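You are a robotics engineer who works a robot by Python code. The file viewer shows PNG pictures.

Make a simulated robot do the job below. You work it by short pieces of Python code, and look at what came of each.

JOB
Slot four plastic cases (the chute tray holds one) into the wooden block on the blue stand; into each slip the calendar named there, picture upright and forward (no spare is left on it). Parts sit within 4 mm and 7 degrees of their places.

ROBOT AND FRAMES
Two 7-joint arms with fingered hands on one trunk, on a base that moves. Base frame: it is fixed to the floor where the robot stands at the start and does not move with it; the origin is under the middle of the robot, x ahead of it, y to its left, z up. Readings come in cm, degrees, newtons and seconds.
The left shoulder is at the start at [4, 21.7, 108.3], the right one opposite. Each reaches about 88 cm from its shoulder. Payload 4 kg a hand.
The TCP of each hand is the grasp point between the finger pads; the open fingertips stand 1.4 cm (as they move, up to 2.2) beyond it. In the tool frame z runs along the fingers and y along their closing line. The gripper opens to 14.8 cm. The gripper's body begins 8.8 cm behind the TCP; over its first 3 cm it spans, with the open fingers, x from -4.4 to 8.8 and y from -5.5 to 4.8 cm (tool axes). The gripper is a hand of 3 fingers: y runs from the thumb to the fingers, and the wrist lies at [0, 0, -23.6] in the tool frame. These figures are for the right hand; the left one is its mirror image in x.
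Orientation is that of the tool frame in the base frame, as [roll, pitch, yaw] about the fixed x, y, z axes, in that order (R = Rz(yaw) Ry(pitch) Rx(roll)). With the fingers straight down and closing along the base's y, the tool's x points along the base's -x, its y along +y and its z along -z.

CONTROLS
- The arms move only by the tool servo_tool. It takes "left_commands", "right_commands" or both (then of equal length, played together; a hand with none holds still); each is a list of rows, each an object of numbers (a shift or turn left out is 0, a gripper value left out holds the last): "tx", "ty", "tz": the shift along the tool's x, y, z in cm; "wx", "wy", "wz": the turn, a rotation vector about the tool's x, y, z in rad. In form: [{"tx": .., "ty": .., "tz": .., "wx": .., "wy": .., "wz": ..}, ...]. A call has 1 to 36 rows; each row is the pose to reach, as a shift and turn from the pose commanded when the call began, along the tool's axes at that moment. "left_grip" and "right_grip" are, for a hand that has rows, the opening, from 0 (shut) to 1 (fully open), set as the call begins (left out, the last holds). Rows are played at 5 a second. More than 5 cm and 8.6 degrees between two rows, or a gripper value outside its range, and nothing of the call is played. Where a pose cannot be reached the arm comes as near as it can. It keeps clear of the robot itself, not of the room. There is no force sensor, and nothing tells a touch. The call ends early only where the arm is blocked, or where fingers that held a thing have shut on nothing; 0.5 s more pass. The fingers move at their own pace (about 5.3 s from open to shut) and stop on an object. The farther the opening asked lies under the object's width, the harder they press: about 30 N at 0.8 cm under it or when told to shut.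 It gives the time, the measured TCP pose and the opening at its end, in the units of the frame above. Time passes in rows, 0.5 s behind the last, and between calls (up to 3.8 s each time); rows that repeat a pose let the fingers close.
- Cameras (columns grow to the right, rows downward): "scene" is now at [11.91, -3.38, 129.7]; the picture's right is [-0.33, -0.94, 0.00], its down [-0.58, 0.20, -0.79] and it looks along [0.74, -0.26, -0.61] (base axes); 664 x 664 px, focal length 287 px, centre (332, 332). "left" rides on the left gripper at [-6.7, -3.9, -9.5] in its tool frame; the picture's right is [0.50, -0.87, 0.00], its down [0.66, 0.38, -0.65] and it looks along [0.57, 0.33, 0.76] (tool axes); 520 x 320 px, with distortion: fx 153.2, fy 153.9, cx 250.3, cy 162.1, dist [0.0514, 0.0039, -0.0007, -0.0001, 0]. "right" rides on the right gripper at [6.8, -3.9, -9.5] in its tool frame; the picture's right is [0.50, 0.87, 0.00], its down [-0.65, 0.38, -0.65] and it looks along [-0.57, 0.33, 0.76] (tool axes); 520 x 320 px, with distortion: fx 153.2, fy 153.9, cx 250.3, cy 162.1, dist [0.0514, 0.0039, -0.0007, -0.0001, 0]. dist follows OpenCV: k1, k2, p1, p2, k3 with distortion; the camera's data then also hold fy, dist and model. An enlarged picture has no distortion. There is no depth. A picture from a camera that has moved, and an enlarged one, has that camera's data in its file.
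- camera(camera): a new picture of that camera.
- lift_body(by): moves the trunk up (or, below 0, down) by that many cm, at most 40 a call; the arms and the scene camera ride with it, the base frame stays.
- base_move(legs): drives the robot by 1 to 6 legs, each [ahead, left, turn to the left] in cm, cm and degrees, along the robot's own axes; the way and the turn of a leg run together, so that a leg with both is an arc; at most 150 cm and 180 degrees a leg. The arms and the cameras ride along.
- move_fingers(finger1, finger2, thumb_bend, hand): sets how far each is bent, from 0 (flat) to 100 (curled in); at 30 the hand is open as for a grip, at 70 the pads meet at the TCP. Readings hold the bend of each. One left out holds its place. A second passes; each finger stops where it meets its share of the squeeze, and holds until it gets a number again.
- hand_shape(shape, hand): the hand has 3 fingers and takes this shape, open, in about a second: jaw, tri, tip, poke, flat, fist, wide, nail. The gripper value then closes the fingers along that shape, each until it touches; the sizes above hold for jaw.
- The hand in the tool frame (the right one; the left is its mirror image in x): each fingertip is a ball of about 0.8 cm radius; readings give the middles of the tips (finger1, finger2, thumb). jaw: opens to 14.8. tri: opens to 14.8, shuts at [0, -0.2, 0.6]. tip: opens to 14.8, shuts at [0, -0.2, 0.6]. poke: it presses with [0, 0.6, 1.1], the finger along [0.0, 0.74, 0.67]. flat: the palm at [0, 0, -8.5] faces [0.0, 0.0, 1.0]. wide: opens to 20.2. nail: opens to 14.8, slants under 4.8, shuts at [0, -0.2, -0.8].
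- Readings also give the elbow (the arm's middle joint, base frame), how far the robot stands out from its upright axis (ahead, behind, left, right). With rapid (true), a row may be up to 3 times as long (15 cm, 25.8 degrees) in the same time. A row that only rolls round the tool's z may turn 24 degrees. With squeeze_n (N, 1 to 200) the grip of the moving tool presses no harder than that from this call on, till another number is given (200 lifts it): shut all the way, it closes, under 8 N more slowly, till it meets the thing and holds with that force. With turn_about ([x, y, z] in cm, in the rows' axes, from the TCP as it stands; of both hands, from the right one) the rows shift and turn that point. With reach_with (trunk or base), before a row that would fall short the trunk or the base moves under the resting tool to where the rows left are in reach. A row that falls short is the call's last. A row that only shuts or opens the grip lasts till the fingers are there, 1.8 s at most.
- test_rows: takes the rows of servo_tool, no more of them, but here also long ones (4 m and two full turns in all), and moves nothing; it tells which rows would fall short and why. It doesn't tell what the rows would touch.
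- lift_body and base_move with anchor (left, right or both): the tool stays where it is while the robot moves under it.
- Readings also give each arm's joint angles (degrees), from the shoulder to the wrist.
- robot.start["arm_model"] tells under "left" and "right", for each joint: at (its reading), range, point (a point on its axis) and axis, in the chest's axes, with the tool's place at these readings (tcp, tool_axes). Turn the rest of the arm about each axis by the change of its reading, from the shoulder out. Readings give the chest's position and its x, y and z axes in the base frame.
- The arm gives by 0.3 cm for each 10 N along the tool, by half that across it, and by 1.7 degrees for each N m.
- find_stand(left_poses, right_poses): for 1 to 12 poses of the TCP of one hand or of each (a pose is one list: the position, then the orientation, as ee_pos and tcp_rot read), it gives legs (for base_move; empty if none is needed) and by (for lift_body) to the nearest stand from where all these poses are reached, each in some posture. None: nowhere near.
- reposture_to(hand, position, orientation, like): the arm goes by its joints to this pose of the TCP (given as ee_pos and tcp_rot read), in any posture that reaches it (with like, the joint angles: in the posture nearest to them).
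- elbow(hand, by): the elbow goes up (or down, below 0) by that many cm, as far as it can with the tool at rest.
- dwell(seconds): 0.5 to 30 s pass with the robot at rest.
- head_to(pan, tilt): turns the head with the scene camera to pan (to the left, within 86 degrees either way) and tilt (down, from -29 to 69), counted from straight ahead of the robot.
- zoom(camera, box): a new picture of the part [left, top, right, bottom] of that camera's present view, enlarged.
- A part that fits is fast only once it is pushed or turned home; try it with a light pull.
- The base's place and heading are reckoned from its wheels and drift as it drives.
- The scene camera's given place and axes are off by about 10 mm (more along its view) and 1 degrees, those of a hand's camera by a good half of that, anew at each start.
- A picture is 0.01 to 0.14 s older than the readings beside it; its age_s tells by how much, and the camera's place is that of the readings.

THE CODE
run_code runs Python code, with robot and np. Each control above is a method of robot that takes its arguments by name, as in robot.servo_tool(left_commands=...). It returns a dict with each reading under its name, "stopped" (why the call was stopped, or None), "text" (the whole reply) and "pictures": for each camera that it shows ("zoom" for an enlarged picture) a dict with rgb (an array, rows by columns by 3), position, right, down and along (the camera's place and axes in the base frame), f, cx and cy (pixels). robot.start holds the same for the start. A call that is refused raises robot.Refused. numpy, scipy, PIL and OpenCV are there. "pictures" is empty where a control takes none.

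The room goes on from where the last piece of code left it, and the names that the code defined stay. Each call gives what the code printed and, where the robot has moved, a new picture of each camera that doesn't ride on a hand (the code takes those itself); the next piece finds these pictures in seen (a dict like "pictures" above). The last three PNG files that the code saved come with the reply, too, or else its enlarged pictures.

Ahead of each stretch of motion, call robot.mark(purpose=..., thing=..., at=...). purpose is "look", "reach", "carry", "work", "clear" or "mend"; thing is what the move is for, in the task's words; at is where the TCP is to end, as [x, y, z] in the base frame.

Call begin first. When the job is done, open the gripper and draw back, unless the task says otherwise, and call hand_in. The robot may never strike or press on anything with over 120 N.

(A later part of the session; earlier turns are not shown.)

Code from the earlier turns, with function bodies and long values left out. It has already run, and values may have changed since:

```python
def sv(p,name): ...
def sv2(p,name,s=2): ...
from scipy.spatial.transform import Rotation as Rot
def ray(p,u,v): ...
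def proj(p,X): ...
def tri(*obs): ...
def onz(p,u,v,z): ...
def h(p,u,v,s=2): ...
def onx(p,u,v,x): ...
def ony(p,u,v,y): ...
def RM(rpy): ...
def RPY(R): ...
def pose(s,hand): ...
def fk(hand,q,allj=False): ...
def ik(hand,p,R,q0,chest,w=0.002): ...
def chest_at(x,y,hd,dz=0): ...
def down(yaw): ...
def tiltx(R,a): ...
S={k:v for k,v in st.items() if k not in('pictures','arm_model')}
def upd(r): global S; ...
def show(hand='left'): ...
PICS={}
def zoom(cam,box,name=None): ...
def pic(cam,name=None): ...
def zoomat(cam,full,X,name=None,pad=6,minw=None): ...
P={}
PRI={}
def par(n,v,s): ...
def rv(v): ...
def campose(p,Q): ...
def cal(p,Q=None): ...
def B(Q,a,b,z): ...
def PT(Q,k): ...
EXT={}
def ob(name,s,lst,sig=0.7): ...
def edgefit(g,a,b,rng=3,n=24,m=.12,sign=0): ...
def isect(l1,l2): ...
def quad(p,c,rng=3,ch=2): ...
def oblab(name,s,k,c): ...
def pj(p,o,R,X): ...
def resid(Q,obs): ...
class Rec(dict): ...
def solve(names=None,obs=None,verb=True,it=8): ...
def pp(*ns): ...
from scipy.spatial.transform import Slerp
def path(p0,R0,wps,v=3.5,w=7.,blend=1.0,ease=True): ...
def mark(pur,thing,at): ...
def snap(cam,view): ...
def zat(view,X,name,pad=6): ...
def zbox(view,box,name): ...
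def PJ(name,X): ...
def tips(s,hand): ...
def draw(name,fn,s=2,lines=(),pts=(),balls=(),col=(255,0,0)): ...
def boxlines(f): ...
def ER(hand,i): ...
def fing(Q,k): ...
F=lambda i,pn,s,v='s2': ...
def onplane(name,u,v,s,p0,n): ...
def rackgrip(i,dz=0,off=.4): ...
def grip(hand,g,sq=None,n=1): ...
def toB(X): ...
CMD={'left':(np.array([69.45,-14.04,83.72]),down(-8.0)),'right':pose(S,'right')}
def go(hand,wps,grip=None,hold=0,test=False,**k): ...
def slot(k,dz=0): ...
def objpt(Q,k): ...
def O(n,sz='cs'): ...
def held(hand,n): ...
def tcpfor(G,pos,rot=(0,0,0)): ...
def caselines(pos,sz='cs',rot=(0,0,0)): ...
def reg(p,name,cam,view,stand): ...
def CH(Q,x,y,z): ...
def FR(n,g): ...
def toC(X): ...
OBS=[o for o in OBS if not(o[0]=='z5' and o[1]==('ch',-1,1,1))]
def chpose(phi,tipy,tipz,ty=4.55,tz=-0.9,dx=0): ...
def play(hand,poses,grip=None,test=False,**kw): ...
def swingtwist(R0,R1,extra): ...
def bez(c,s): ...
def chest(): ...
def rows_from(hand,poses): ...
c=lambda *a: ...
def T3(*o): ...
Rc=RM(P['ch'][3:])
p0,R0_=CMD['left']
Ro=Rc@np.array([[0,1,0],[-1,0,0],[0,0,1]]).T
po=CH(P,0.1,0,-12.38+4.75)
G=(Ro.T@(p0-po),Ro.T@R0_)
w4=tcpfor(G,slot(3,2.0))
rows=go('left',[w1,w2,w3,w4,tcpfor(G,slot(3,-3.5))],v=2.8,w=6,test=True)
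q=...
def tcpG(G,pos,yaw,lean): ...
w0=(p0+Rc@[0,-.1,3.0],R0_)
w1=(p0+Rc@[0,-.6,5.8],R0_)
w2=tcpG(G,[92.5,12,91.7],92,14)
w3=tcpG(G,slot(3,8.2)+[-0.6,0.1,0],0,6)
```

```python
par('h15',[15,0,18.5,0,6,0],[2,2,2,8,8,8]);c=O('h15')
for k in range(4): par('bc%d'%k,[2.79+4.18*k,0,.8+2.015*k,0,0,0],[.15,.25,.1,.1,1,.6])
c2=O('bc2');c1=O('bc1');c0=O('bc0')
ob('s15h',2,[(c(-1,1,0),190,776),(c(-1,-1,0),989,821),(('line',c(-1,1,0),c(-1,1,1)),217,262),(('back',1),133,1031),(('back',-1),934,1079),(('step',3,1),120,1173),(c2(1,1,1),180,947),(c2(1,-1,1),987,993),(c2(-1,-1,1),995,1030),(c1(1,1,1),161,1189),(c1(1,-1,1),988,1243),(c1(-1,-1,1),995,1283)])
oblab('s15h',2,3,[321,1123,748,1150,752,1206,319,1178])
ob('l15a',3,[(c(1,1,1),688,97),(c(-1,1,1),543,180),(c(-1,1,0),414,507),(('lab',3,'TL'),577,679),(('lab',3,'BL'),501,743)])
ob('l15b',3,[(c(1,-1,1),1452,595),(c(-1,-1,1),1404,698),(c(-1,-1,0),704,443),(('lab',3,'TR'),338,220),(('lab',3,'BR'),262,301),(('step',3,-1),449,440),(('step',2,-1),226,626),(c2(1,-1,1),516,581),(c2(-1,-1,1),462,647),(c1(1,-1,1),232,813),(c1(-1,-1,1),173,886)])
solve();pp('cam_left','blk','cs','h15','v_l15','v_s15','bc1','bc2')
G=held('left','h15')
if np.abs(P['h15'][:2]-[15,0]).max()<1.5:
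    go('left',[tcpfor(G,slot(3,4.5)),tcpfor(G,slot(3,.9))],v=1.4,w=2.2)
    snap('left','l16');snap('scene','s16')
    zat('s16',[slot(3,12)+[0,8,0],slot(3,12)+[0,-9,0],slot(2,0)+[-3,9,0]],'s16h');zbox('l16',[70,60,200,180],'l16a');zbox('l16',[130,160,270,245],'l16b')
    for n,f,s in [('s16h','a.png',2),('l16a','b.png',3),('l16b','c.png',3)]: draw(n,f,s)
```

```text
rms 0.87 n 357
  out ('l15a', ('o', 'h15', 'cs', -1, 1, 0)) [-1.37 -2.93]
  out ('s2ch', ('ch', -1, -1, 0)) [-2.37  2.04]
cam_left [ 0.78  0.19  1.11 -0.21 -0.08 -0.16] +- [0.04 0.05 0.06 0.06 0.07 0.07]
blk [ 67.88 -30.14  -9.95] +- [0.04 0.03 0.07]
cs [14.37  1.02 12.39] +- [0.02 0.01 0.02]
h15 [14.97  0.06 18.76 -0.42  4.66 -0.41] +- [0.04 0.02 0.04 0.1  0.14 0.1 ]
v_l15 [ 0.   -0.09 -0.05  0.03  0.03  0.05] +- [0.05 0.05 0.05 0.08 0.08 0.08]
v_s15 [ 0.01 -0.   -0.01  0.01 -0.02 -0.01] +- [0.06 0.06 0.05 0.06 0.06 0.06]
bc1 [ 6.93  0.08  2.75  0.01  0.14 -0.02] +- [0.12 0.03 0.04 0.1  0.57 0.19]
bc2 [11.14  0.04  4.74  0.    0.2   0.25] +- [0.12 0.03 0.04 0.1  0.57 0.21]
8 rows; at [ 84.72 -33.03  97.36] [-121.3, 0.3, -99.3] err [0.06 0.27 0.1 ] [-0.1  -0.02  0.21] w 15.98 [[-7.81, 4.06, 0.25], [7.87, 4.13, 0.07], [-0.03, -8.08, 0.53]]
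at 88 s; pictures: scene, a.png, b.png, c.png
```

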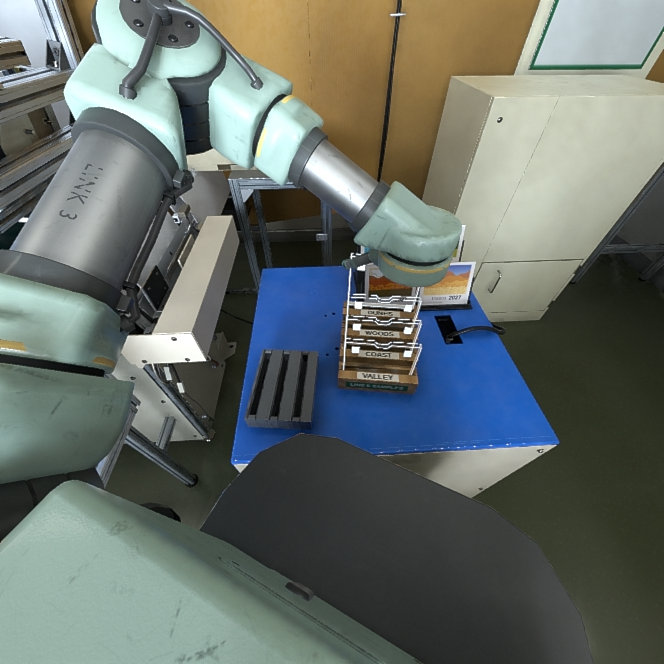

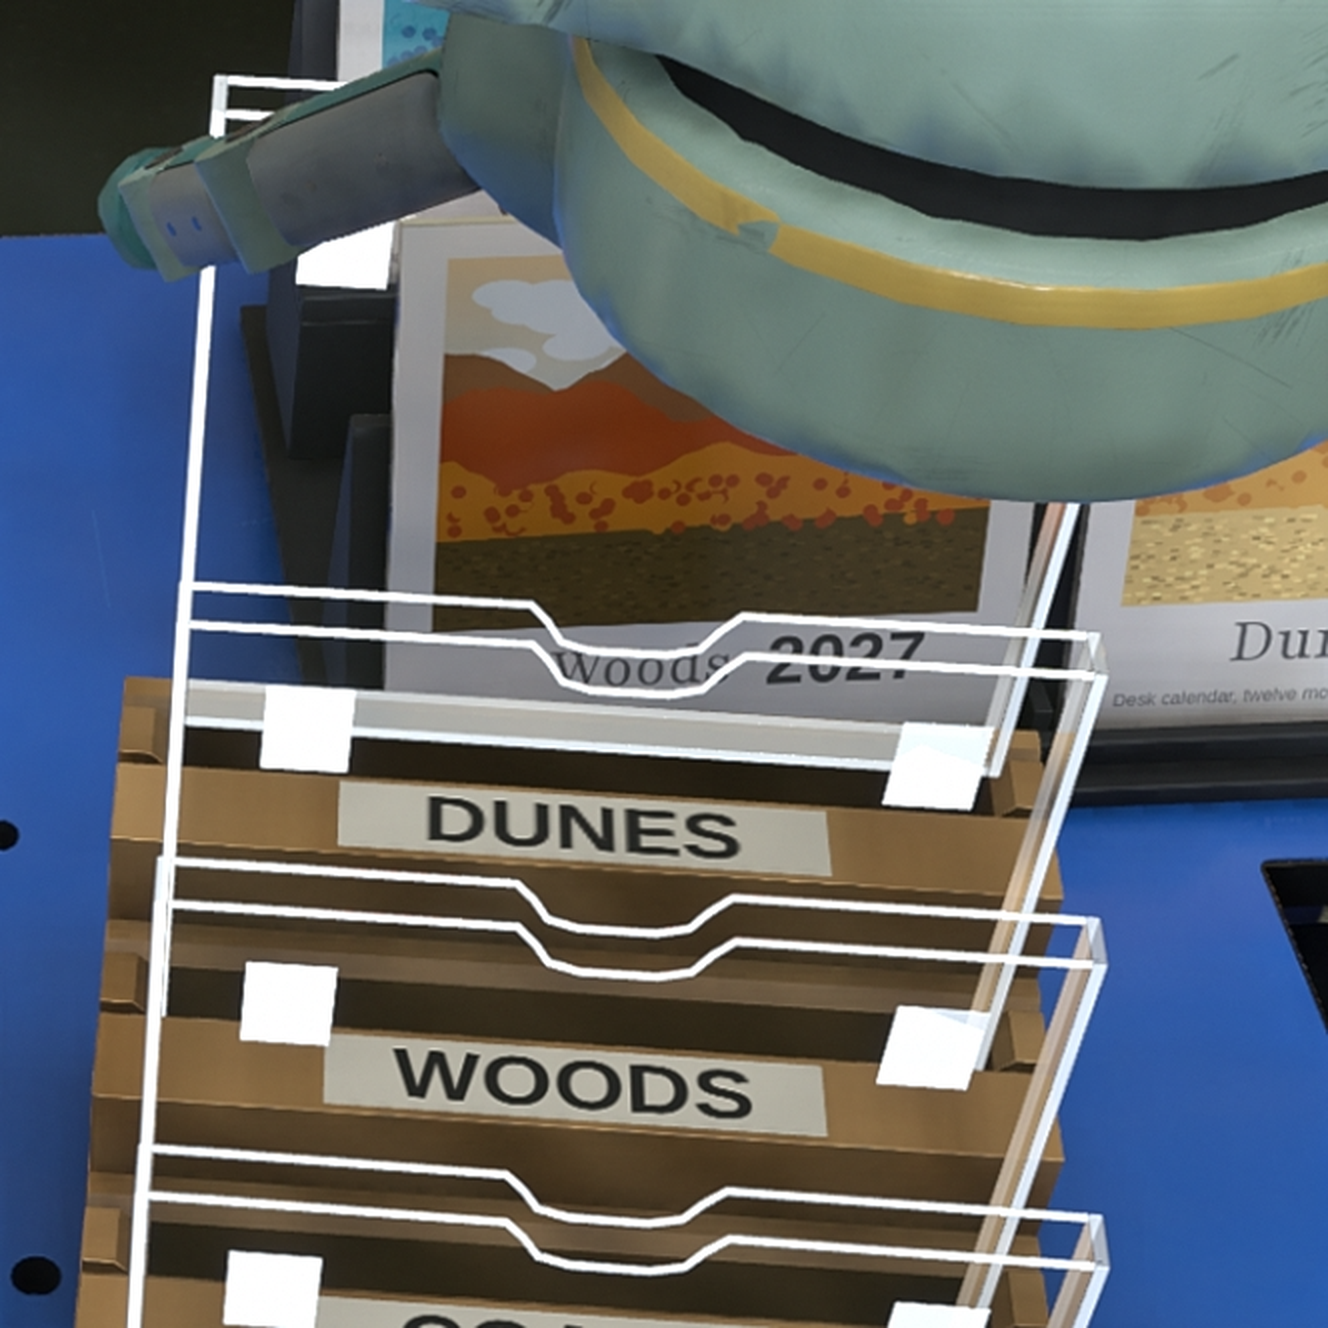

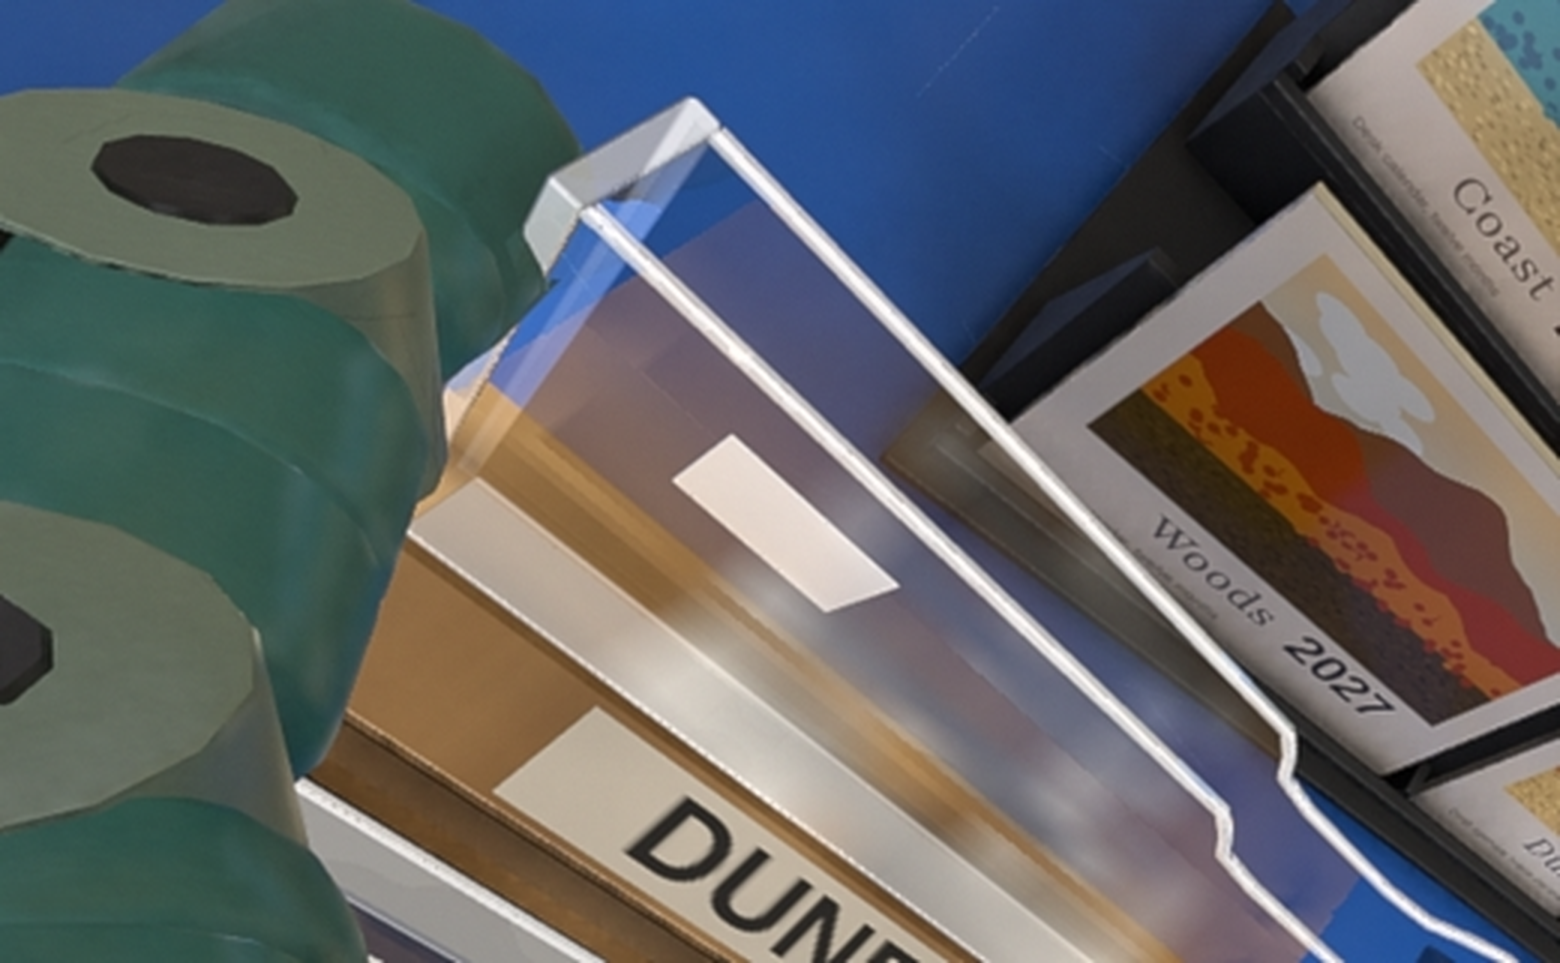

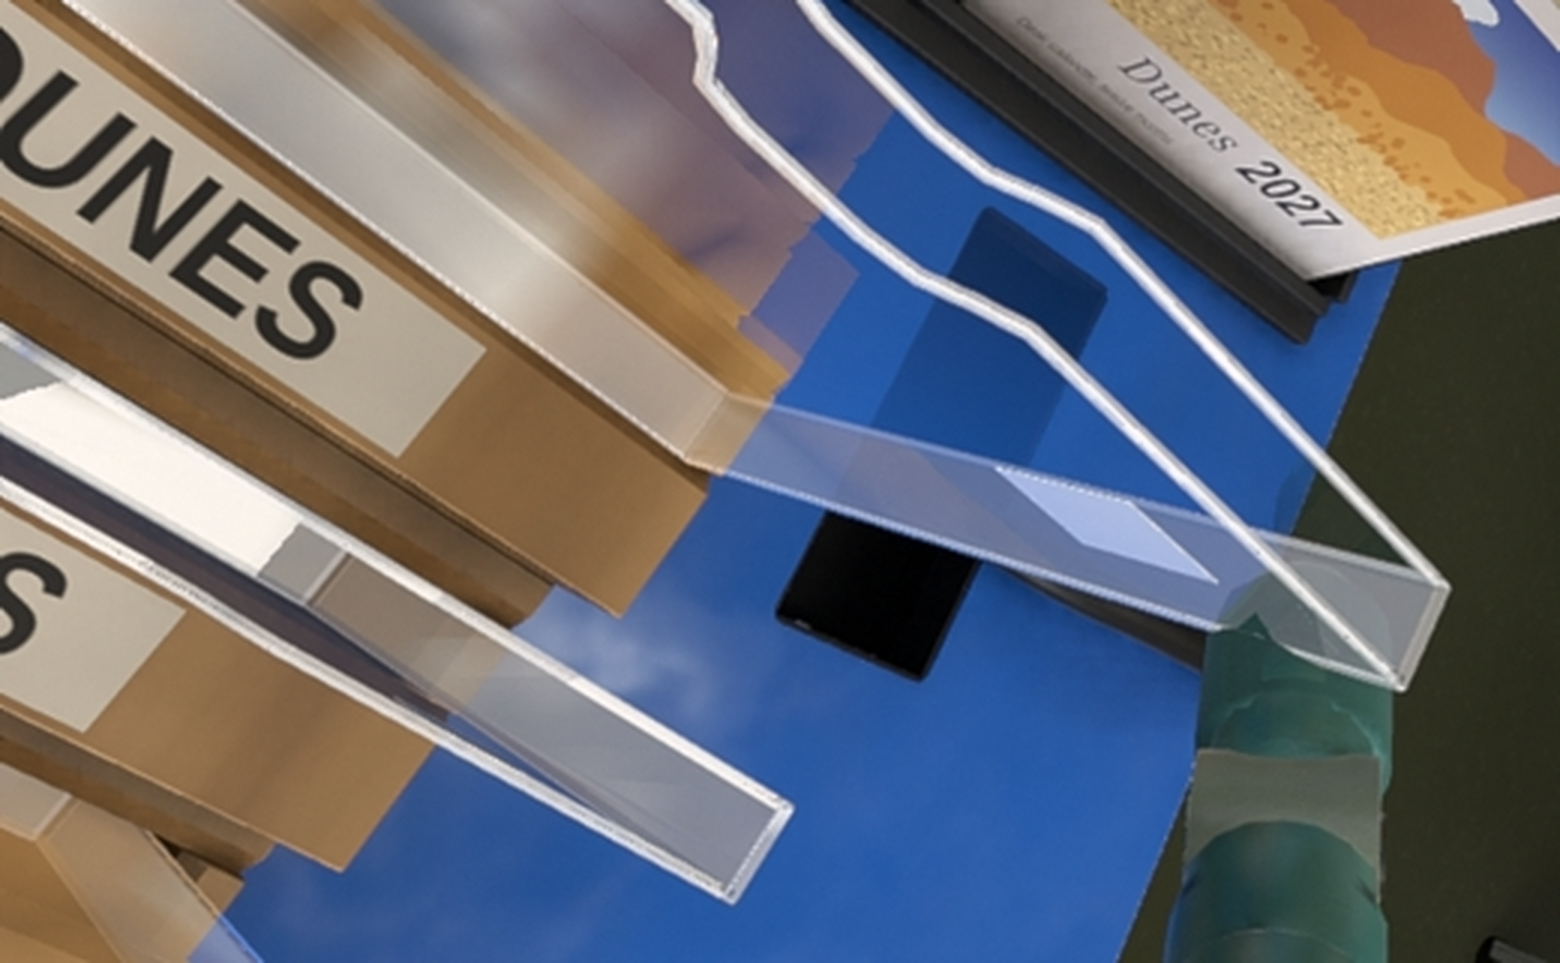

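```python
par('h16',[15,0,11.2,0,2,0],[2,2,2,8,8,8]);c=O('h16')
ob('s16h',2,[(c(1,1,1),215,74),(c(-1,-1,0),997,777),(('line',c(-1,1,0),c(-1,-1,0)),200,727),(('back',1),125,676),(('back',-1),1037,732),(('step',3,1),112,836),(('step',3,-1),1062,899),(c2(1,-1,1),1099,632),(c2(-1,-1,1),1108,677),(c1(1,1,1),158,856),(c1(1,-1,1),1099,917),(c1(-1,-1,1),1108,964),(c0(1,1,1),139,1144),(c0(1,-1,1),1102,1215),(c0(-1,-1,1),1110,1266)])
oblab('s16h',2,3,[340,782,827,812,832,876,338,842])
ob('l16a',3,[(c(1,1,1),693,94),(c(-1,1,1),550,176),(('line',c(-1,1,0),c(-1,-1,0)),410,538),(('lab',3,'TL'),595,706),(('lab',3,'BL'),493,793)])
ob('l16b',3,[(c(1,-1,1),1452,589),(c(-1,-1,1),1405,692),(c(-1,-1,0),688,464),(('lab',3,'TR'),487,349),(('lab',3,'BR'),400,457),(('step',3,-1),622,618),(('step',2,-1),343,872),(c2(1,-1,1),796,808),(c2(-1,-1,1),734,905)])
solve();pp('h16','v_l16','v_s16','bc0')
G=held('left','h16');ln=P['h16'][4]
if np.abs(P['h16'][:2]-[15.2,0]).max()<1:
    go('left',[tcpfor(G,slot(3,.4),(0,ln,0)),tcpfor(G,slot(3,-.8),(0,ln,0)),tcpfor(G,slot(3,-3.5),(0,.5,0))],v=.6,w=2)
    snap('left','l17');snap('scene','s17')
    zat('s17',[slot(3,12)+[0,8,0],slot(3,12)+[0,-9,0],slot(2,0)+[-3,9,0]],'s17h');zbox('l17',[70,60,280,245],'l17a')
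    for n,f,s in [('s17h','a.png',1),('l17a','b.png',3)]: draw(n,f,s,lines=caselines(slot(3,-3.55)))
```

```text
rms 0.87 n 390
  out ('l15a', ('o', 'h15', 'cs', -1, 1, 0)) [-1.51 -3.02]
  out ('s2ch', ('ch', -1, -1, 0)) [-2.45  2.13]
h16 [15.05  0.08 11.25  0.23  1.56  0.07] +- [0.03 0.02 0.03 0.11 0.12 0.1 ]
v_l16 [-0.03 -0.03 -0.01 -0.04 -0.01  0.13] +- [0.04 0.05 0.04 0.08 0.08 0.07]
v_s16 [-0.02 -0.01 -0.02  0.    0.01 -0.06] +- [0.06 0.06 0.05 0.06 0.06 0.05]
bc0 [ 2.73  0.07  0.8   0.   -0.08 -0.26] +- [0.12 0.03 0.06 0.1  0.58 0.16]
10 rows; at [ 84.75 -33.11  93.13] [-120.2, -0.2, -99.4] err [0.03 0.23 0.2 ] [-0.37 -0.02  0.18] w 15.98 [[-7.81, 4.06, 0.25], [7.87, 4.13, 0.07], [-0.03, -8.08, 0.53]]
at 93 s; pictures: scene, a.png, b.png
```

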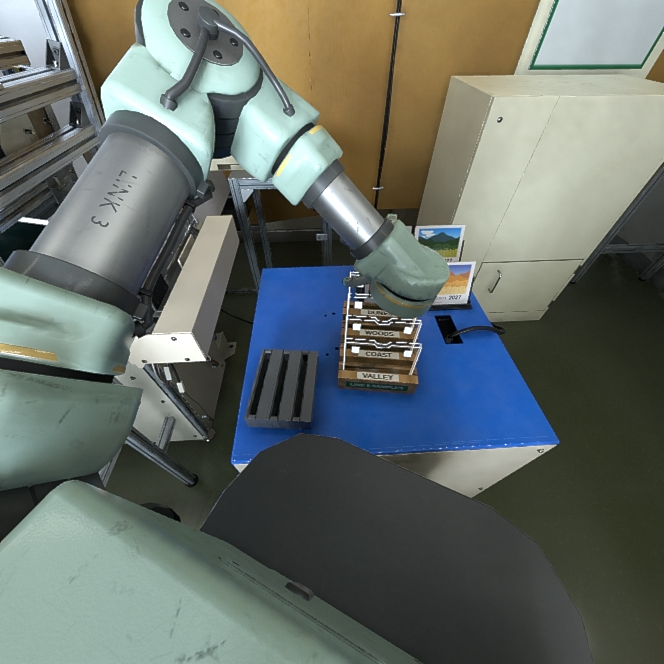

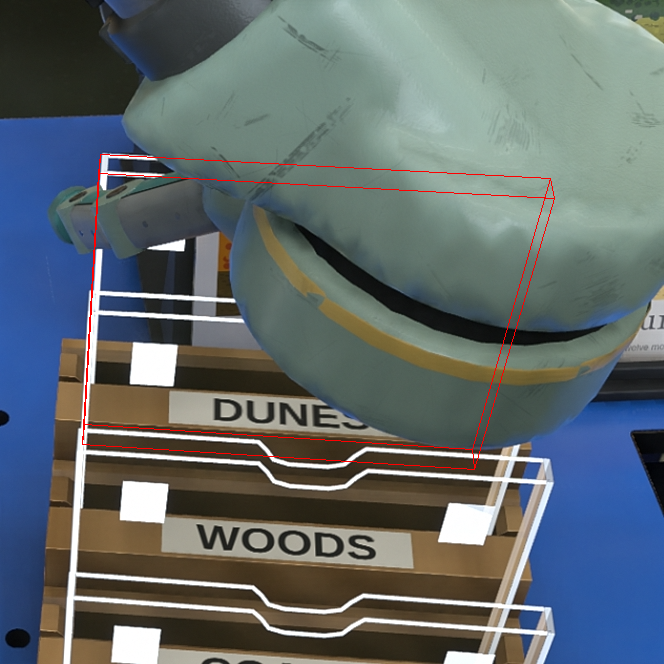

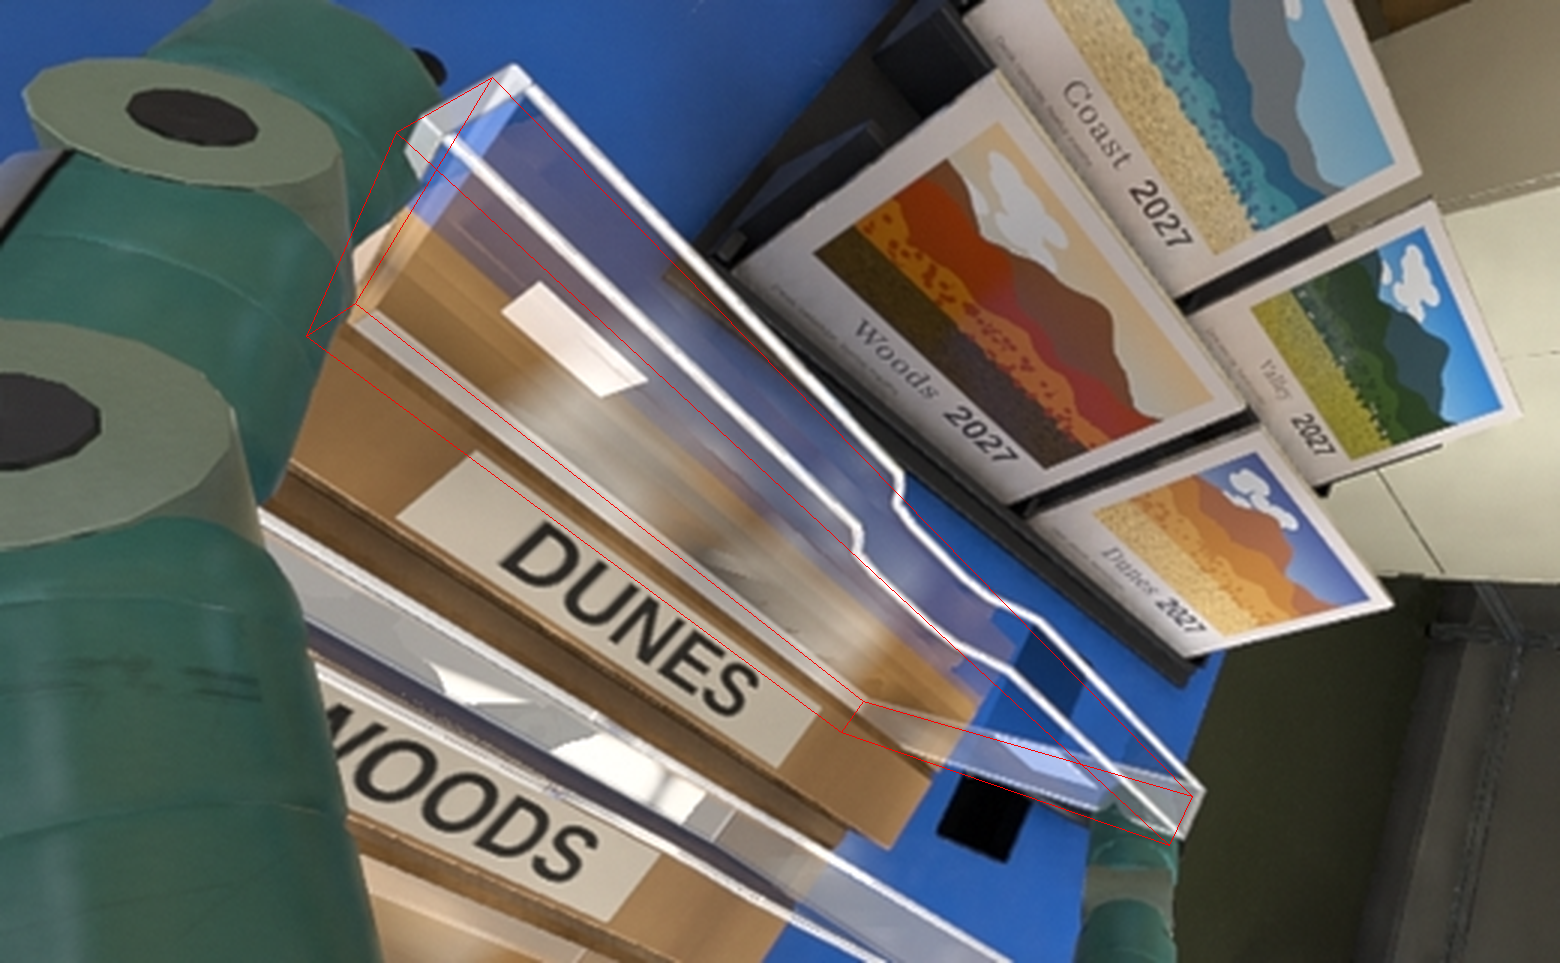

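```python
par('ks',[13.6,.5,11.7],[.5,.1,1]);par('kp',[5.9,.8,3.0],[.5,.5,1])
for n,b,a,z in [('woods',-4,25,2),('dunes',-19,26,2),('coast',-3,36,6),('valley',-18,37,6)]: par('k_'+n,[a,b,z,0,20,8],[4,4,3,1,15,8])
def picpt(Q,k):
    _,n,cn=k;w,t,H=Q['ks'];pw,tm,bm=Q['kp'];q=Q[n];return B(Q,*(q[:3]+rv(q[3:])@np.array([-t/2,pw*(1 if cn[1]=='L' else -1),H-tm if cn[0]=='T' else bm])))
EXT['pic']=picpt
for n in ('woods','dunes','coast','valley'): PRI['k_'+n][1][3]=4
def obpic(name,s,n,c,sig=.6): ob(name,s,[(('pic',n,cn),*uv) for cn,uv in zip(('TL','TR','BR','BL'),c) if uv is not None],sig)
K=lambda n:O(n,'ks')
obpic('s1cal',2,'k_coast',[(108,207),(583,193),(550,521),(98,535)]);obpic('s1cal',2,'k_valley',[(710,190),(1177,176),(1117,502),(671,517)])
obpic('s1cal',2,'k_woods',[(159,621),(659,604),(622,929),(145,948)]);obpic('s1cal',2,'k_dunes',[(795,600),None,(1221,907),(750,925)])
ob('s1cal',2,[(K('k_coast')(-1,1,1),69,178),(K('k_coast')(-1,-1,1),627,162),(K('k_valley')(-1,1,1),673,160),(K('k_valley')(-1,-1,1),1221,146),(K('k_woods')(-1,1,1),117,591),(K('k_woods')(-1,-1,1),705,572),(K('k_dunes')(-1,1,1),757,571)])
obpic('l17a',3,'k_woods',[(997,122),(1214,405),(1044,468),(814,252)]);obpic('l17a',3,'k_dunes',[(1254,450),(1358,601),(1224,636),(1092,510)])
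obpic('l17a',3,'k_valley',[(1423,226),(1503,408),(1351,462),(1250,307)]);obpic('l17a',3,'k_coast',[None,(1395,162),(1219,256),None])
ob('l17a',3,[(K('k_woods')(-1,1,1),996,73),(K('k_woods')(-1,-1,1),1244,410),(K('k_dunes')(-1,-1,1),1393,607),(K('k_coast')(-1,-1,1),1421,173),(('step',3,-1),890,850),(K('k_woods')(-1,-1,0),1008,505),(K('k_dunes')(-1,-1,0),1186,659)])
oblab('l17a',3,3,[472,451,822,709,780,769,396,515])
obpic('l16a',3,'k_woods',[(1326,253),None,(1434,725),(1086,426)]);ob('l16a',3,[(K('k_woods')(-1,1,1),1313,186),(K('k_woods')(1,1,1),1321,180),(K('k_woods')(-1,-1,0),1381,775)])
obpic('l15b',3,'k_dunes',[None,(1470,111),(1235,163),None]);ob('l15b',3,[(K('k_dunes')(-1,-1,1),1514,127),(K('k_dunes')(1,-1,1),1518,113),(K('k_dunes')(-1,-1,0),1180,195)])
ob('z1',1,[(K('k_woods')(-1,1,1),146,239),(K('k_woods')(-1,-1,1),373,210),(K('k_coast')(-1,1,1),95,93),(K('k_coast')(-1,-1,1),308,70)],1)
solve();pp('ks','kp','k_woods','k_dunes','k_coast','k_valley')
for n in ('woods','dunes','coast','valley'):
    q=P['k_'+n];print(n,PT(P,K('k_'+n)(0,0,1)),PT(P,K('k_'+n)(0,0,0)),RPY(rv([0,0,P['blk'][2]])@rv(q[3:])))
r1=cal(PICS['r15'])
for n,u,v,z in [('ladder',135,157,0),('ladder',162,204,0),('bench',0,270,0),('bench',180,415,0),('cab',343,350,0),('cab',485,353,0),('cable',497,323,0),('stand fr',555,263,72.07),('stand br',527,443,72.07),('handle',524,373,73),('foot',531,162,0),('hinge',509,386,50),('benchtop',0,470,85),('benchtop',176,565,85)]: print(n,onz(*h(r1,u,v),z))
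zbox('r15',[215,70,300,255],'r15st');draw('r15st','a.png',3);draw('l15cal','b.png',3)
```

```text
rms 0.94 n 452
  out ('l17a', ('pic', 'k_dunes', 'TR')) [ 6.63 -0.55]
  out ('l17a', ('pic', 'k_woods', 'TR')) [ 0.14 -3.66]
  out ('l15a', ('o', 'h15', 'cs', -1, 1, 0)) [-1.47 -3.01]
  out ('s2ch', ('ch', -1, -1, 0)) [-2.46  2.18]
ks [13.65  0.44 11.67] +- [0.04 0.05 0.06]
kp [5.83 0.72 2.98] +- [0.02 0.01 0.06]
k_woods [26.1  -3.87  0.79 -1.44 20.51  8.23] +- [0.07 0.03 0.08 0.16 0.38 0.31]
k_dunes [ 28.33 -18.58   0.7   -1.53  20.24   7.74] +- [0.09 0.05 0.09 0.17 0.31 0.33]
k_coast [37.16 -2.27  4.83 -1.48 20.83  8.19] +- [0.18 0.04 0.12 0.25 0.67 0.74]
k_valley [ 39.33 -16.93   4.8   -1.47  20.7    8.11] +- [0.16 0.06 0.11 0.17 0.47 0.42]
woods [ 97.03 -38.58  83.83] [ 92.93 -38.46  72.9 ] [ 0.05 20.55 -1.58]
dunes [ 96.65 -53.45  83.76] [ 92.6  -53.34  72.81] [-0.15 20.28 -2.12]
coast [108.27 -38.91  87.84] [104.11 -38.79  76.94] [ 0.03 20.87 -1.63]
valley [107.85 -53.73  87.83] [103.72 -53.61  76.91] [ 0.02 20.73 -1.71]
ladder [  59.22 -192.39    0.  ]
ladder [  73.94 -194.76   -0.  ]
bench [ 103.94 -269.19    0.  ]
bench [ 205.4 -269.5   -0. ]
cab [ 147.77 -155.74    0.  ]
cab [149.15 -79.85   0.  ]
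cable [127.57 -73.52   0.  ]
stand fr [ 53.57 -64.3   72.07]
stand br [112.57 -64.61  72.07]
handle [ 80.73 -67.73  73.  ]
foot [ 54.77 -62.61   0.  ]
hinge [114.38 -69.24  50.  ]
benchtop [  94.69 -169.31   85.  ]
benchtop [ 163.89 -180.55   85.  ]
at 95 s; pictures: a.png, b.png
```

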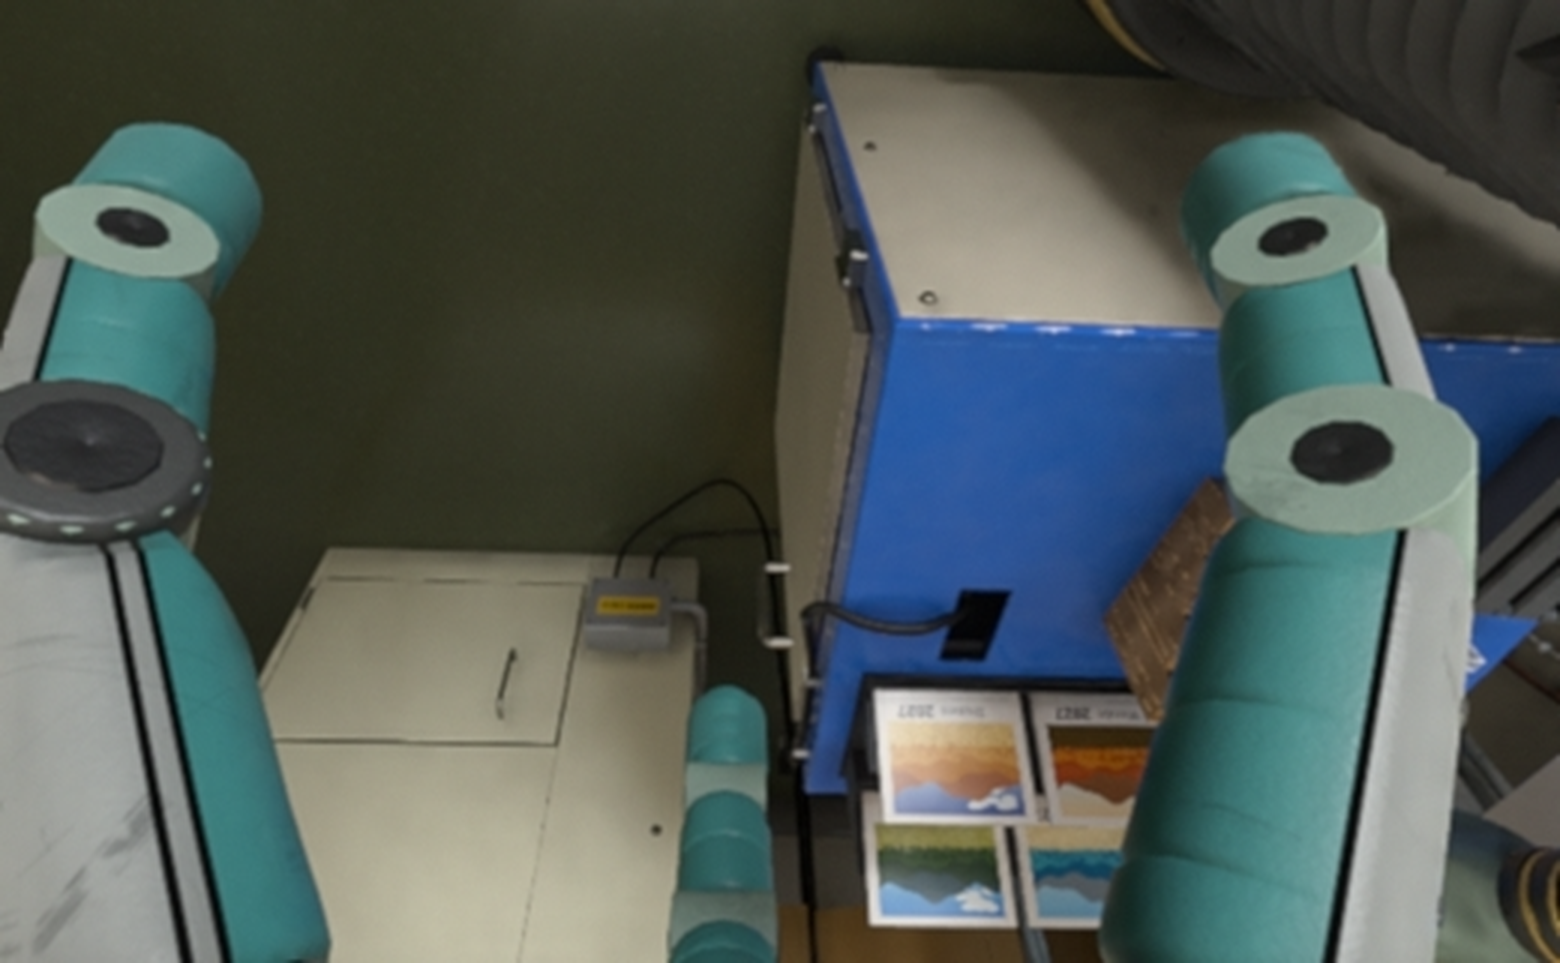

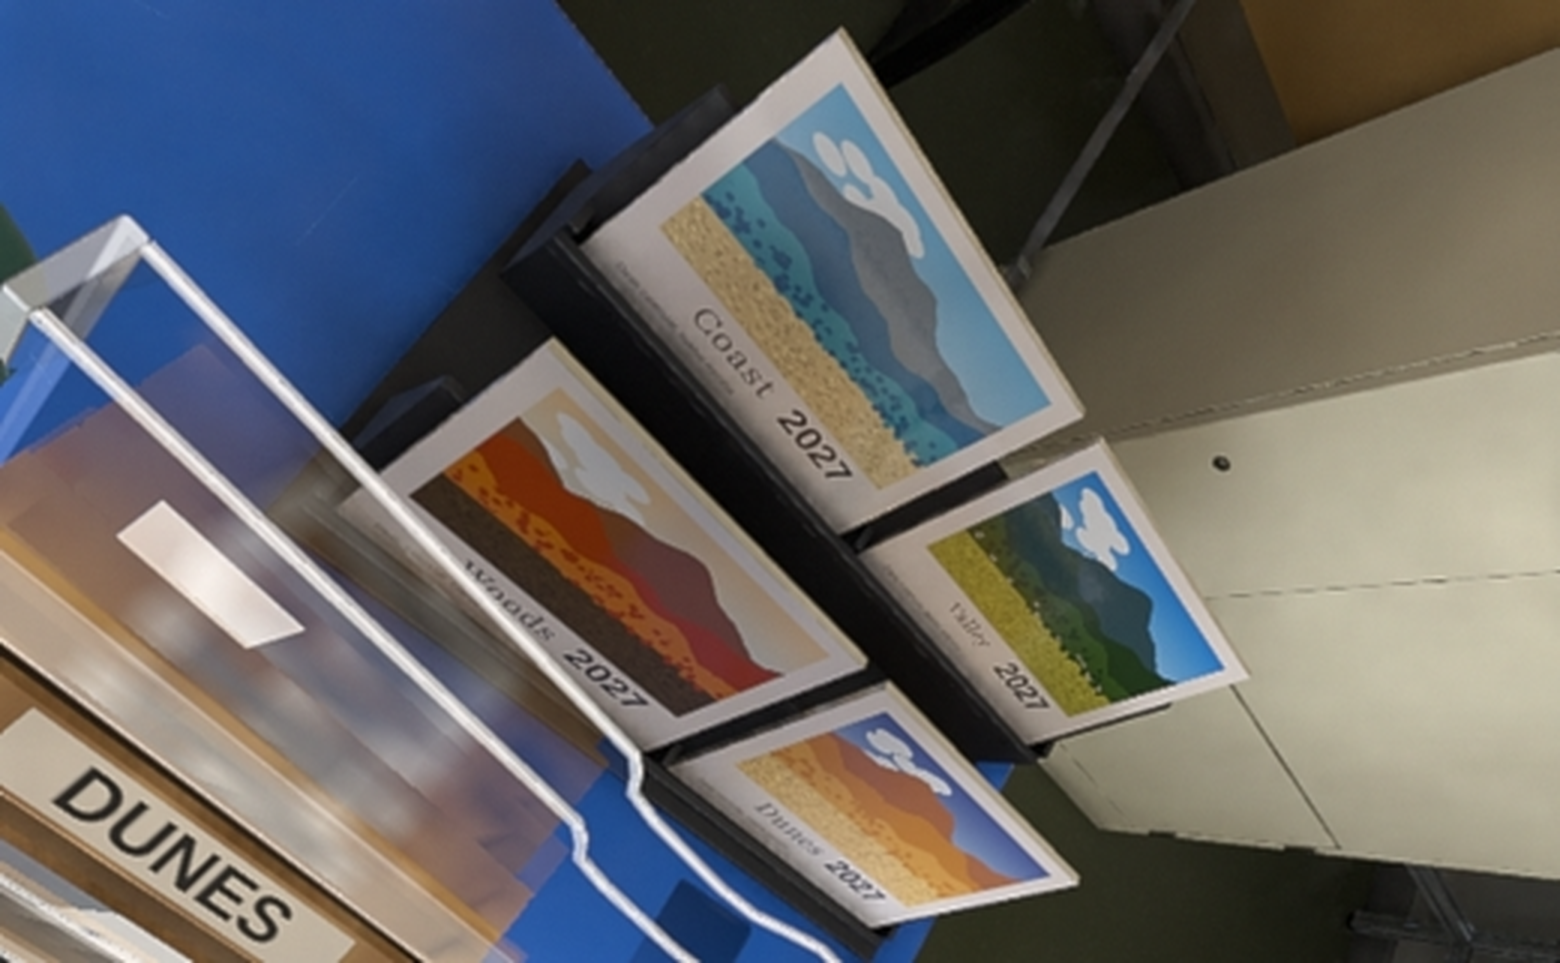

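```python
OBS=[o for o in OBS if not(o[0]=='l17a' and o[1] in[('pic','k_dunes','TR'),('pic','k_woods','TR')])]
for n,cq in [('k_coast',[(838,81),(1047,407),(879,489),(660,225)]),('k_valley',[(1092,468),(1223,668),(1068,717),(927,543)]),('k_woods',[(556,386),(827,655),(674,716),(408,494)]),('k_dunes',[(885,711),(1049,874),(914,901),(736,760)])]:
    obpic('l15cal',3,n,cq,.8)
solve();pp('ks','kp','k_woods','k_dunes','k_coast','k_valley')
RG=down(-90)   # tool in object frame: y toward back
def objpose(n): q=P[n];return B(P,*q[:3]),rv([0,0,P['blk'][2]])@rv(q[3:])
def calgrip(n,up=0,d=1.05,off=.42):
    po,Ro=objpose('k_'+n);return po+Ro@[off,0,P['ks'][2]-d+.55+up],Ro@RG
def casetop(k): return slot(k,-3.5+P['cs'][2])
Rs=down(P['blk'][2]-90)
T=[]
for n,k in [('dunes',3),('woods',2),('coast',1),('valley',0)]:
    T+=[(n,*calgrip(n)),(n+' up',*calgrip(n,4)),('over',casetop(k)+[0,0,13],Rs),('in',casetop(k)+[0,0,.6],Rs)]
qm=np.array([105,20,-108,80,-100,100,-60.])
for stand in [(72,-96,100,0),(74,-96,105,0),(76,-96,112,0)]:
    ch=chest_at(*stand);print(stand,'shoulder',ch[0]+ch[1]@[3.5,-21.55,0])
    q=qm.copy()
    for n,p,R in T:
        q,e,el=ik('right',p,R,q,ch);print('  ',n,q.round(0),round(e,2),el.round(0))
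```

```text
rms 0.89 n 466
  out ('l15cal', ('pic', 'k_dunes', 'BR')) [-2.83  2.27]
  out ('s2ch', ('ch', -1, -1, 0)) [-2.47  2.17]
  out ('l15a', ('o', 'h15', 'cs', -1, 1, 0)) [-1.45 -2.82]
ks [13.62  0.44 11.69] +- [0.04 0.05 0.06]
kp [5.82 0.72 2.98] +- [0.02 0.01 0.06]
k_woods [26.1  -3.86  0.77 -1.52 20.36  8.1 ] +- [0.07 0.02 0.08 0.15 0.34 0.27]
k_dunes [ 28.35 -18.58   0.7   -1.72  19.89   7.57] +- [0.08 0.05 0.09 0.16 0.29 0.27]
k_coast [37.22 -2.25  4.78 -1.62 20.03  7.69] +- [0.13 0.03 0.1  0.19 0.58 0.52]
k_valley [ 39.35 -16.93   4.76  -1.57  20.47   7.82] +- [0.13 0.05 0.1  0.15 0.44 0.35]
(72, -96, 100, 0) shoulder [ 92.69 -88.09 108.2 ]
   dunes [ 101.   78. -109.  123. -102.   78.  -58.] 0.0 [126. -72. 109.]
   dunes up [ 106.   80. -106.  122. -101.   86.  -63.] 0.0 [126. -73. 110.]
   over [ 119.   23. -114.   57. -100.  117.  -79.] 0.0 [ 99. -56. 124.]
   in [ 107.   28. -110.   69. -103.  102.  -64.] 0.0 [102. -54. 117.]
   woods [  96.   61. -105.   87.  -93.   81.  -80.] 0.0 [119. -63. 110.]
   woods up [ 100.   62. -105.   87.  -93.   88.  -83.] 0.0 [120. -64. 111.]
   over [ 116.   17. -114.   53.  -98.  114.  -76.] 0.0 [ 95. -55. 123.]
   in [ 104.   22. -111.   64. -101.   99.  -62.] 0.0 [ 98. -53. 116.]
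   coast [ 104.   68. -109.   76.  -92.   95. -101.] 0.0 [122. -66. 111.]
   coast up [ 109.   68. -110.   74.  -95.  102. -106.] 0.0 [122. -67. 113.]
   over [ 112.   11. -112.   47. -100.  114.  -76.] 0.0 [ 91. -54. 121.]
   in [ 101.   16. -109.   57. -103.   99.  -62.] 0.0 [ 93. -52. 114.]
   valley [ 106.   91. -104.  112. -101.   97.  -87.] 0.0 [128. -79. 108.]
   valley up [ 108.   91.  -99.  110. -104.  107.  -92.] 0.0 [128. -79. 109.]
   over [ 106.    5. -104.   36. -109.  118.  -79.] 0.0 [ 87. -53. 118.]
   in [  95.    9. -101.   46. -112.  104.  -66.] 0.0 [ 89. -52. 111.]
(74, -96, 105, 0) shoulder [ 93.92 -86.31 108.2 ]
   dunes [ 102.   84. -110.  128. -105.   78.  -54.] 0.0 [127. -70. 109.]
   dunes up [ 107.   86. -106.  127. -103.   87.  -59.] 0.0 [128. -72. 109.]
   over [ 120.   29. -113.   63. -102.  117.  -74.] 0.0 [101. -54. 124.]
   in [ 108.   34. -110.   74. -105.  102.  -60.] 0.0 [103. -52. 117.]
   woods [  97.   67. -106.   93.  -94.   80.  -75.] 0.0 [121. -62. 110.]
   woods up [ 102.   69. -105.   92.  -95.   87.  -78.] 0.0 [122. -62. 111.]
   over [ 117.   23. -114.   59.  -99.  113.  -71.] 0.0 [ 97. -53. 123.]
   in [ 105.   27. -111.   69. -102.   99.  -57.] 0.0 [ 99. -51. 116.]
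   coast [ 106.   75. -110.   83.  -95.   94.  -96.] 0.0 [124. -66. 111.]
   coast up [ 112.   75. -110.   81.  -98.  102. -101.] 0.0 [124. -66. 112.]
   over [ 113.   18. -110.   53. -102.  114.  -70.] 0.0 [ 93. -52. 121.]
   in [ 101.   21. -108.   62. -105.  100.  -57.] 0.0 [ 95. -50. 114.]
   valley [ 104.   97. -101.  117. -103.   98.  -84.] 0.0 [130. -78. 107.]
   valley up [ 106.   98.  -95.  115. -105.  108.  -89.] 0.0 [130. -79. 108.]
   over [ 106.   11. -101.   45. -113.  118.  -72.] 0.0 [ 89. -51. 118.]
   in [  97.   14. -105.   53. -108.  101.  -59.] 0.0 [ 91. -50. 112.]
(76, -96, 112, 0) shoulder [ 94.59 -83.96 108.2 ]
   dunes [ 103.   93. -110.  133. -108.   81.  -50.] 0.0 [128. -69. 108.]
   dunes up [ 106.   95. -103.  132. -106.   90.  -56.] 0.0 [129. -70. 108.]
   over [ 121.   37. -112.   71. -107.  119.  -68.] 0.0 [103. -52. 124.]
   in [ 108.   43. -108.   81. -109.  105.  -55.] 0.0 [105. -50. 116.]
   woods [  99.   77. -107.  100.  -97.   80.  -70.] 0.0 [123. -60. 109.]
   woods up [ 104.   78. -106.   99.  -98.   88.  -74.] 0.0 [123. -61. 110.]
   over [ 119.   32. -113.   68. -103.  114.  -64.] 0.0 [ 99. -51. 123.]
   in [ 106.   36. -110.   77. -105.  100.  -52.] 0.0 [101. -49. 116.]
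   coast [ 109.   86. -109.   90. -100.   97.  -92.] 0.0 [126. -65. 109.]
   coast up [ 113.   86. -106.   88. -105.  107.  -97.] 0.0 [126. -66. 110.]
   over [ 112.   27. -105.   62. -109.  117.  -64.] 0.0 [ 96. -49. 120.]
   in [  99.   31. -102.   70. -112.  104.  -52.] 0.0 [ 97. -48. 113.]
   valley [ 102.  107.  -96.  122. -105.  100.  -82.] 0.0 [131. -78. 106.]
   valley up [ 102.  107.  -89.  120. -106.  110.  -87.] 0.0 [131. -78. 107.]
   over [ 106.   21.  -98.   55. -117.  120.  -66.] 0.0 [ 92. -49. 118.]
   in [  93.   24.  -94.   62. -120.  107.  -55.] 0.0 [ 93. -47. 110.]
at 95 s; pictures: none, as the robot has not moved
```

```python
RG=down(90)
def calgrip(n,up=0,d=1.05,off=.42):
    po,Ro=objpose('k_'+n);return po+Ro@[-off,0,P['ks'][2]-d+.55+up],Ro@RG
Rs=down(P['blk'][2]+90)
T=[]
for n,k in [('valley',0),('coast',1),('woods',2),('dunes',3)]:
    T+=[(n+' up',*calgrip(n,5)),(n,*calgrip(n)),('over',casetop(k)+[0,0,13],Rs),('in',casetop(k)+[0,0,.6],Rs)]
for stand in [(70,-96,100,0),(72,-96,105,0),(72,-96,105,6)]:
    ch=chest_at(*stand);print(stand,'shoulder',ch[0]+ch[1]@[3.5,-21.55,0])
    q=np.array(S['right_joint angles']);a,Bm=fk('right',q);cur=(ch[0]+ch[1]@a,ch[1]@Bm);U,_,Vt=np.linalg.svd(cur[1]);cur=(cur[0],U@Vt)
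    for n,p,R in T:
        sl=Slerp([0,1],Rot.from_matrix([cur[1],R]))
        for s in (.25,.5,.75,1): q,e,el=ik('right',cur[0]*(1-s)+p*s,sl(s).as_matrix(),q,ch)
        cur=(p,R);print('  ',n,q.round(0),round(e,2),el.round(0))
t,R=pose(PICS['s3']['S'],'left')
print([R.T@(onplane('s3h',u,v,2,t+R[:,0]*1.0,R[:,0])-t) for u,v in [(911,767),(966,770),(1051,668),(1117,660)]])
```

```text
(70, -96, 100, 0) shoulder [ 90.69 -88.09 108.2 ]
   valley up [102.   3.  91. 107.  27. 133. -57.] 0.0 [ 89. -52. 116.]
   valley [ 95.   1.  93. 110.  33. 135. -59.] 0.0 [ 88. -52. 111.]
   over [ 90. -22.  45.  41.  53. 163.  27.] 0.04 [ 73. -56. 111.]
   in [ 72. -21.  32.  50.  77. 151.  39.] 0.0 [ 73. -57. 100.]
   coast up [ 95.   8.  86.  71.  33. 150. -37.] 0.0 [ 93. -52. 112.]
   coast [ 88.   5.  85.  75.  39. 150. -37.] 0.0 [ 91. -51. 107.]
   over [ 93. -22.  56.  46.  40. 163.  17.] 0.58 [ 73. -56. 112.]
   in [ 73. -22.  37.  59.  59. 162.  18.] 0.0 [ 73. -57. 100.]
   woods up [ 88.  -8.  84.  85.  38. 152. -36.] 0.0 [ 82. -52. 107.]
   woods [ 81. -10.  82.  86.  46. 151. -34.] 0.0 [ 81. -53. 103.]
   over [ 97. -22.  63.  53.  30. 163.   8.] 0.45 [ 74. -56. 114.]
   in [ 76. -22.  45.  64.  49. 163.   8.] 0.35 [ 73. -56. 102.]
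   dunes up [ 87. -15.  83. 121.  19. 157. -72.] 0.0 [ 78. -54. 107.]
   dunes [ 80. -18.  84. 122.  24. 161. -73.] 0.0 [ 76. -55. 102.]
   over [ 99. -21.  66.  59.  23. 163.  -1.] 0.0 [ 74. -56. 115.]
   in [ 79. -22.  51.  70.  40. 163.  -2.] 0.02 [ 73. -56. 104.]
(72, -96, 105, 0) shoulder [ 91.92 -86.31 108.2 ]
   valley up [103.   6.  90. 112.  27. 131. -59.] 0.0 [ 90. -51. 117.]
   valley [ 95.   4.  93. 115.  33. 133. -61.] 0.0 [ 88. -50. 112.]
   over [ 90. -22.  51.  47.  45. 163.  23.] 0.22 [ 72. -56. 110.]
   in [ 70. -19.  30.  57.  69. 160.  30.] 0.0 [ 73. -56.  99.]
   coast up [ 97.  10.  87.  78.  32. 146. -39.] 0.0 [ 92. -50. 113.]
   coast [ 89.   7.  87.  82.  38. 147. -39.] 0.0 [ 90. -50. 108.]
   over [ 93. -22.  59.  53.  34. 163.  14.] 0.57 [ 72. -56. 112.]
   in [ 72. -22.  42.  65.  53. 163.  15.] 0.0 [ 72. -57. 100.]
   woods up [ 90.  -6.  86.  91.  38. 148. -36.] 0.0 [ 81. -51. 108.]
   woods [ 82.  -9.  85.  92.  45. 149. -35.] 0.0 [ 80. -52. 104.]
   over [ 96. -22.  64.  61.  26. 163.   4.] 0.23 [ 72. -56. 113.]
   in [ 76. -22.  49.  71.  44. 163.   4.] 0.09 [ 72. -56. 102.]
   dunes up [ 89. -12.  85. 126.  23. 150. -69.] 0.0 [ 78. -52. 108.]
   dunes [ 82. -15.  87. 127.  29. 154. -70.] 0.0 [ 76. -54. 103.]
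   over [ 99. -20.  67.  65.  20. 163.  -4.] 0.0 [ 73. -56. 115.]
   in [ 79. -21.  54.  76.  37. 162.  -4.] 0.0 [ 72. -56. 104.]
(72, -96, 105, 6) shoulder [ 91.92 -86.31 114.2 ]
   valley up [ 93.   7.  93. 113.  34. 133. -62.] 0.0 [ 90. -50. 116.]
   valley [ 85.   4.  96. 115.  40. 136. -64.] 0.0 [ 88. -50. 111.]
   over [ 80. -22.  42.  54.  54. 163.  23.] 0.07 [ 72. -56. 111.]
   in [ 64. -18.  27.  56.  86. 147.  44.] 0.0 [ 74. -57. 101.]
   coast up [ 89.  10.  90.  79.  42. 141. -36.] 0.0 [ 92. -50. 114.]
   coast [ 83.   7.  90.  81.  49. 140. -34.] 0.0 [ 90. -50. 110.]
   over [ 83. -22.  50.  59.  43. 163.  13.] 0.7 [ 72. -56. 112.]
   in [ 63. -18.  31.  65.  69. 160.  23.] 0.0 [ 74. -57. 101.]
   woods up [ 80.  -6.  85.  91.  47. 149. -36.] 0.0 [ 82. -52. 109.]
   woods [ 73.  -8.  83.  90.  56. 149. -32.] 0.0 [ 81. -53. 104.]
   over [ 86. -22.  57.  65.  34. 163.   3.] 0.58 [ 72. -56. 114.]
   in [ 66. -19.  40.  72.  56. 162.  10.] 0.0 [ 73. -57. 102.]
   dunes up [ 82. -12.  90. 125.  34. 149. -67.] 0.0 [ 78. -53. 109.]
   dunes [ 72. -16.  89. 125.  38. 157. -69.] 0.0 [ 76. -55. 103.]
   over [ 89. -21.  60.  71.  27. 163.  -6.] 0.0 [ 72. -55. 115.]
   in [ 69. -19.  47.  77.  47. 163.  -1.] 0.0 [ 74. -56. 104.]
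[array([ 1.  , -2.68, -1.44]), array([ 1.  , -3.48, -1.43]), array([ 1.  , -4.78, -3.93]), array([ 1.  , -5.71, -4.18])]
at 95 s; pictures: none, as the robot has not moved
```

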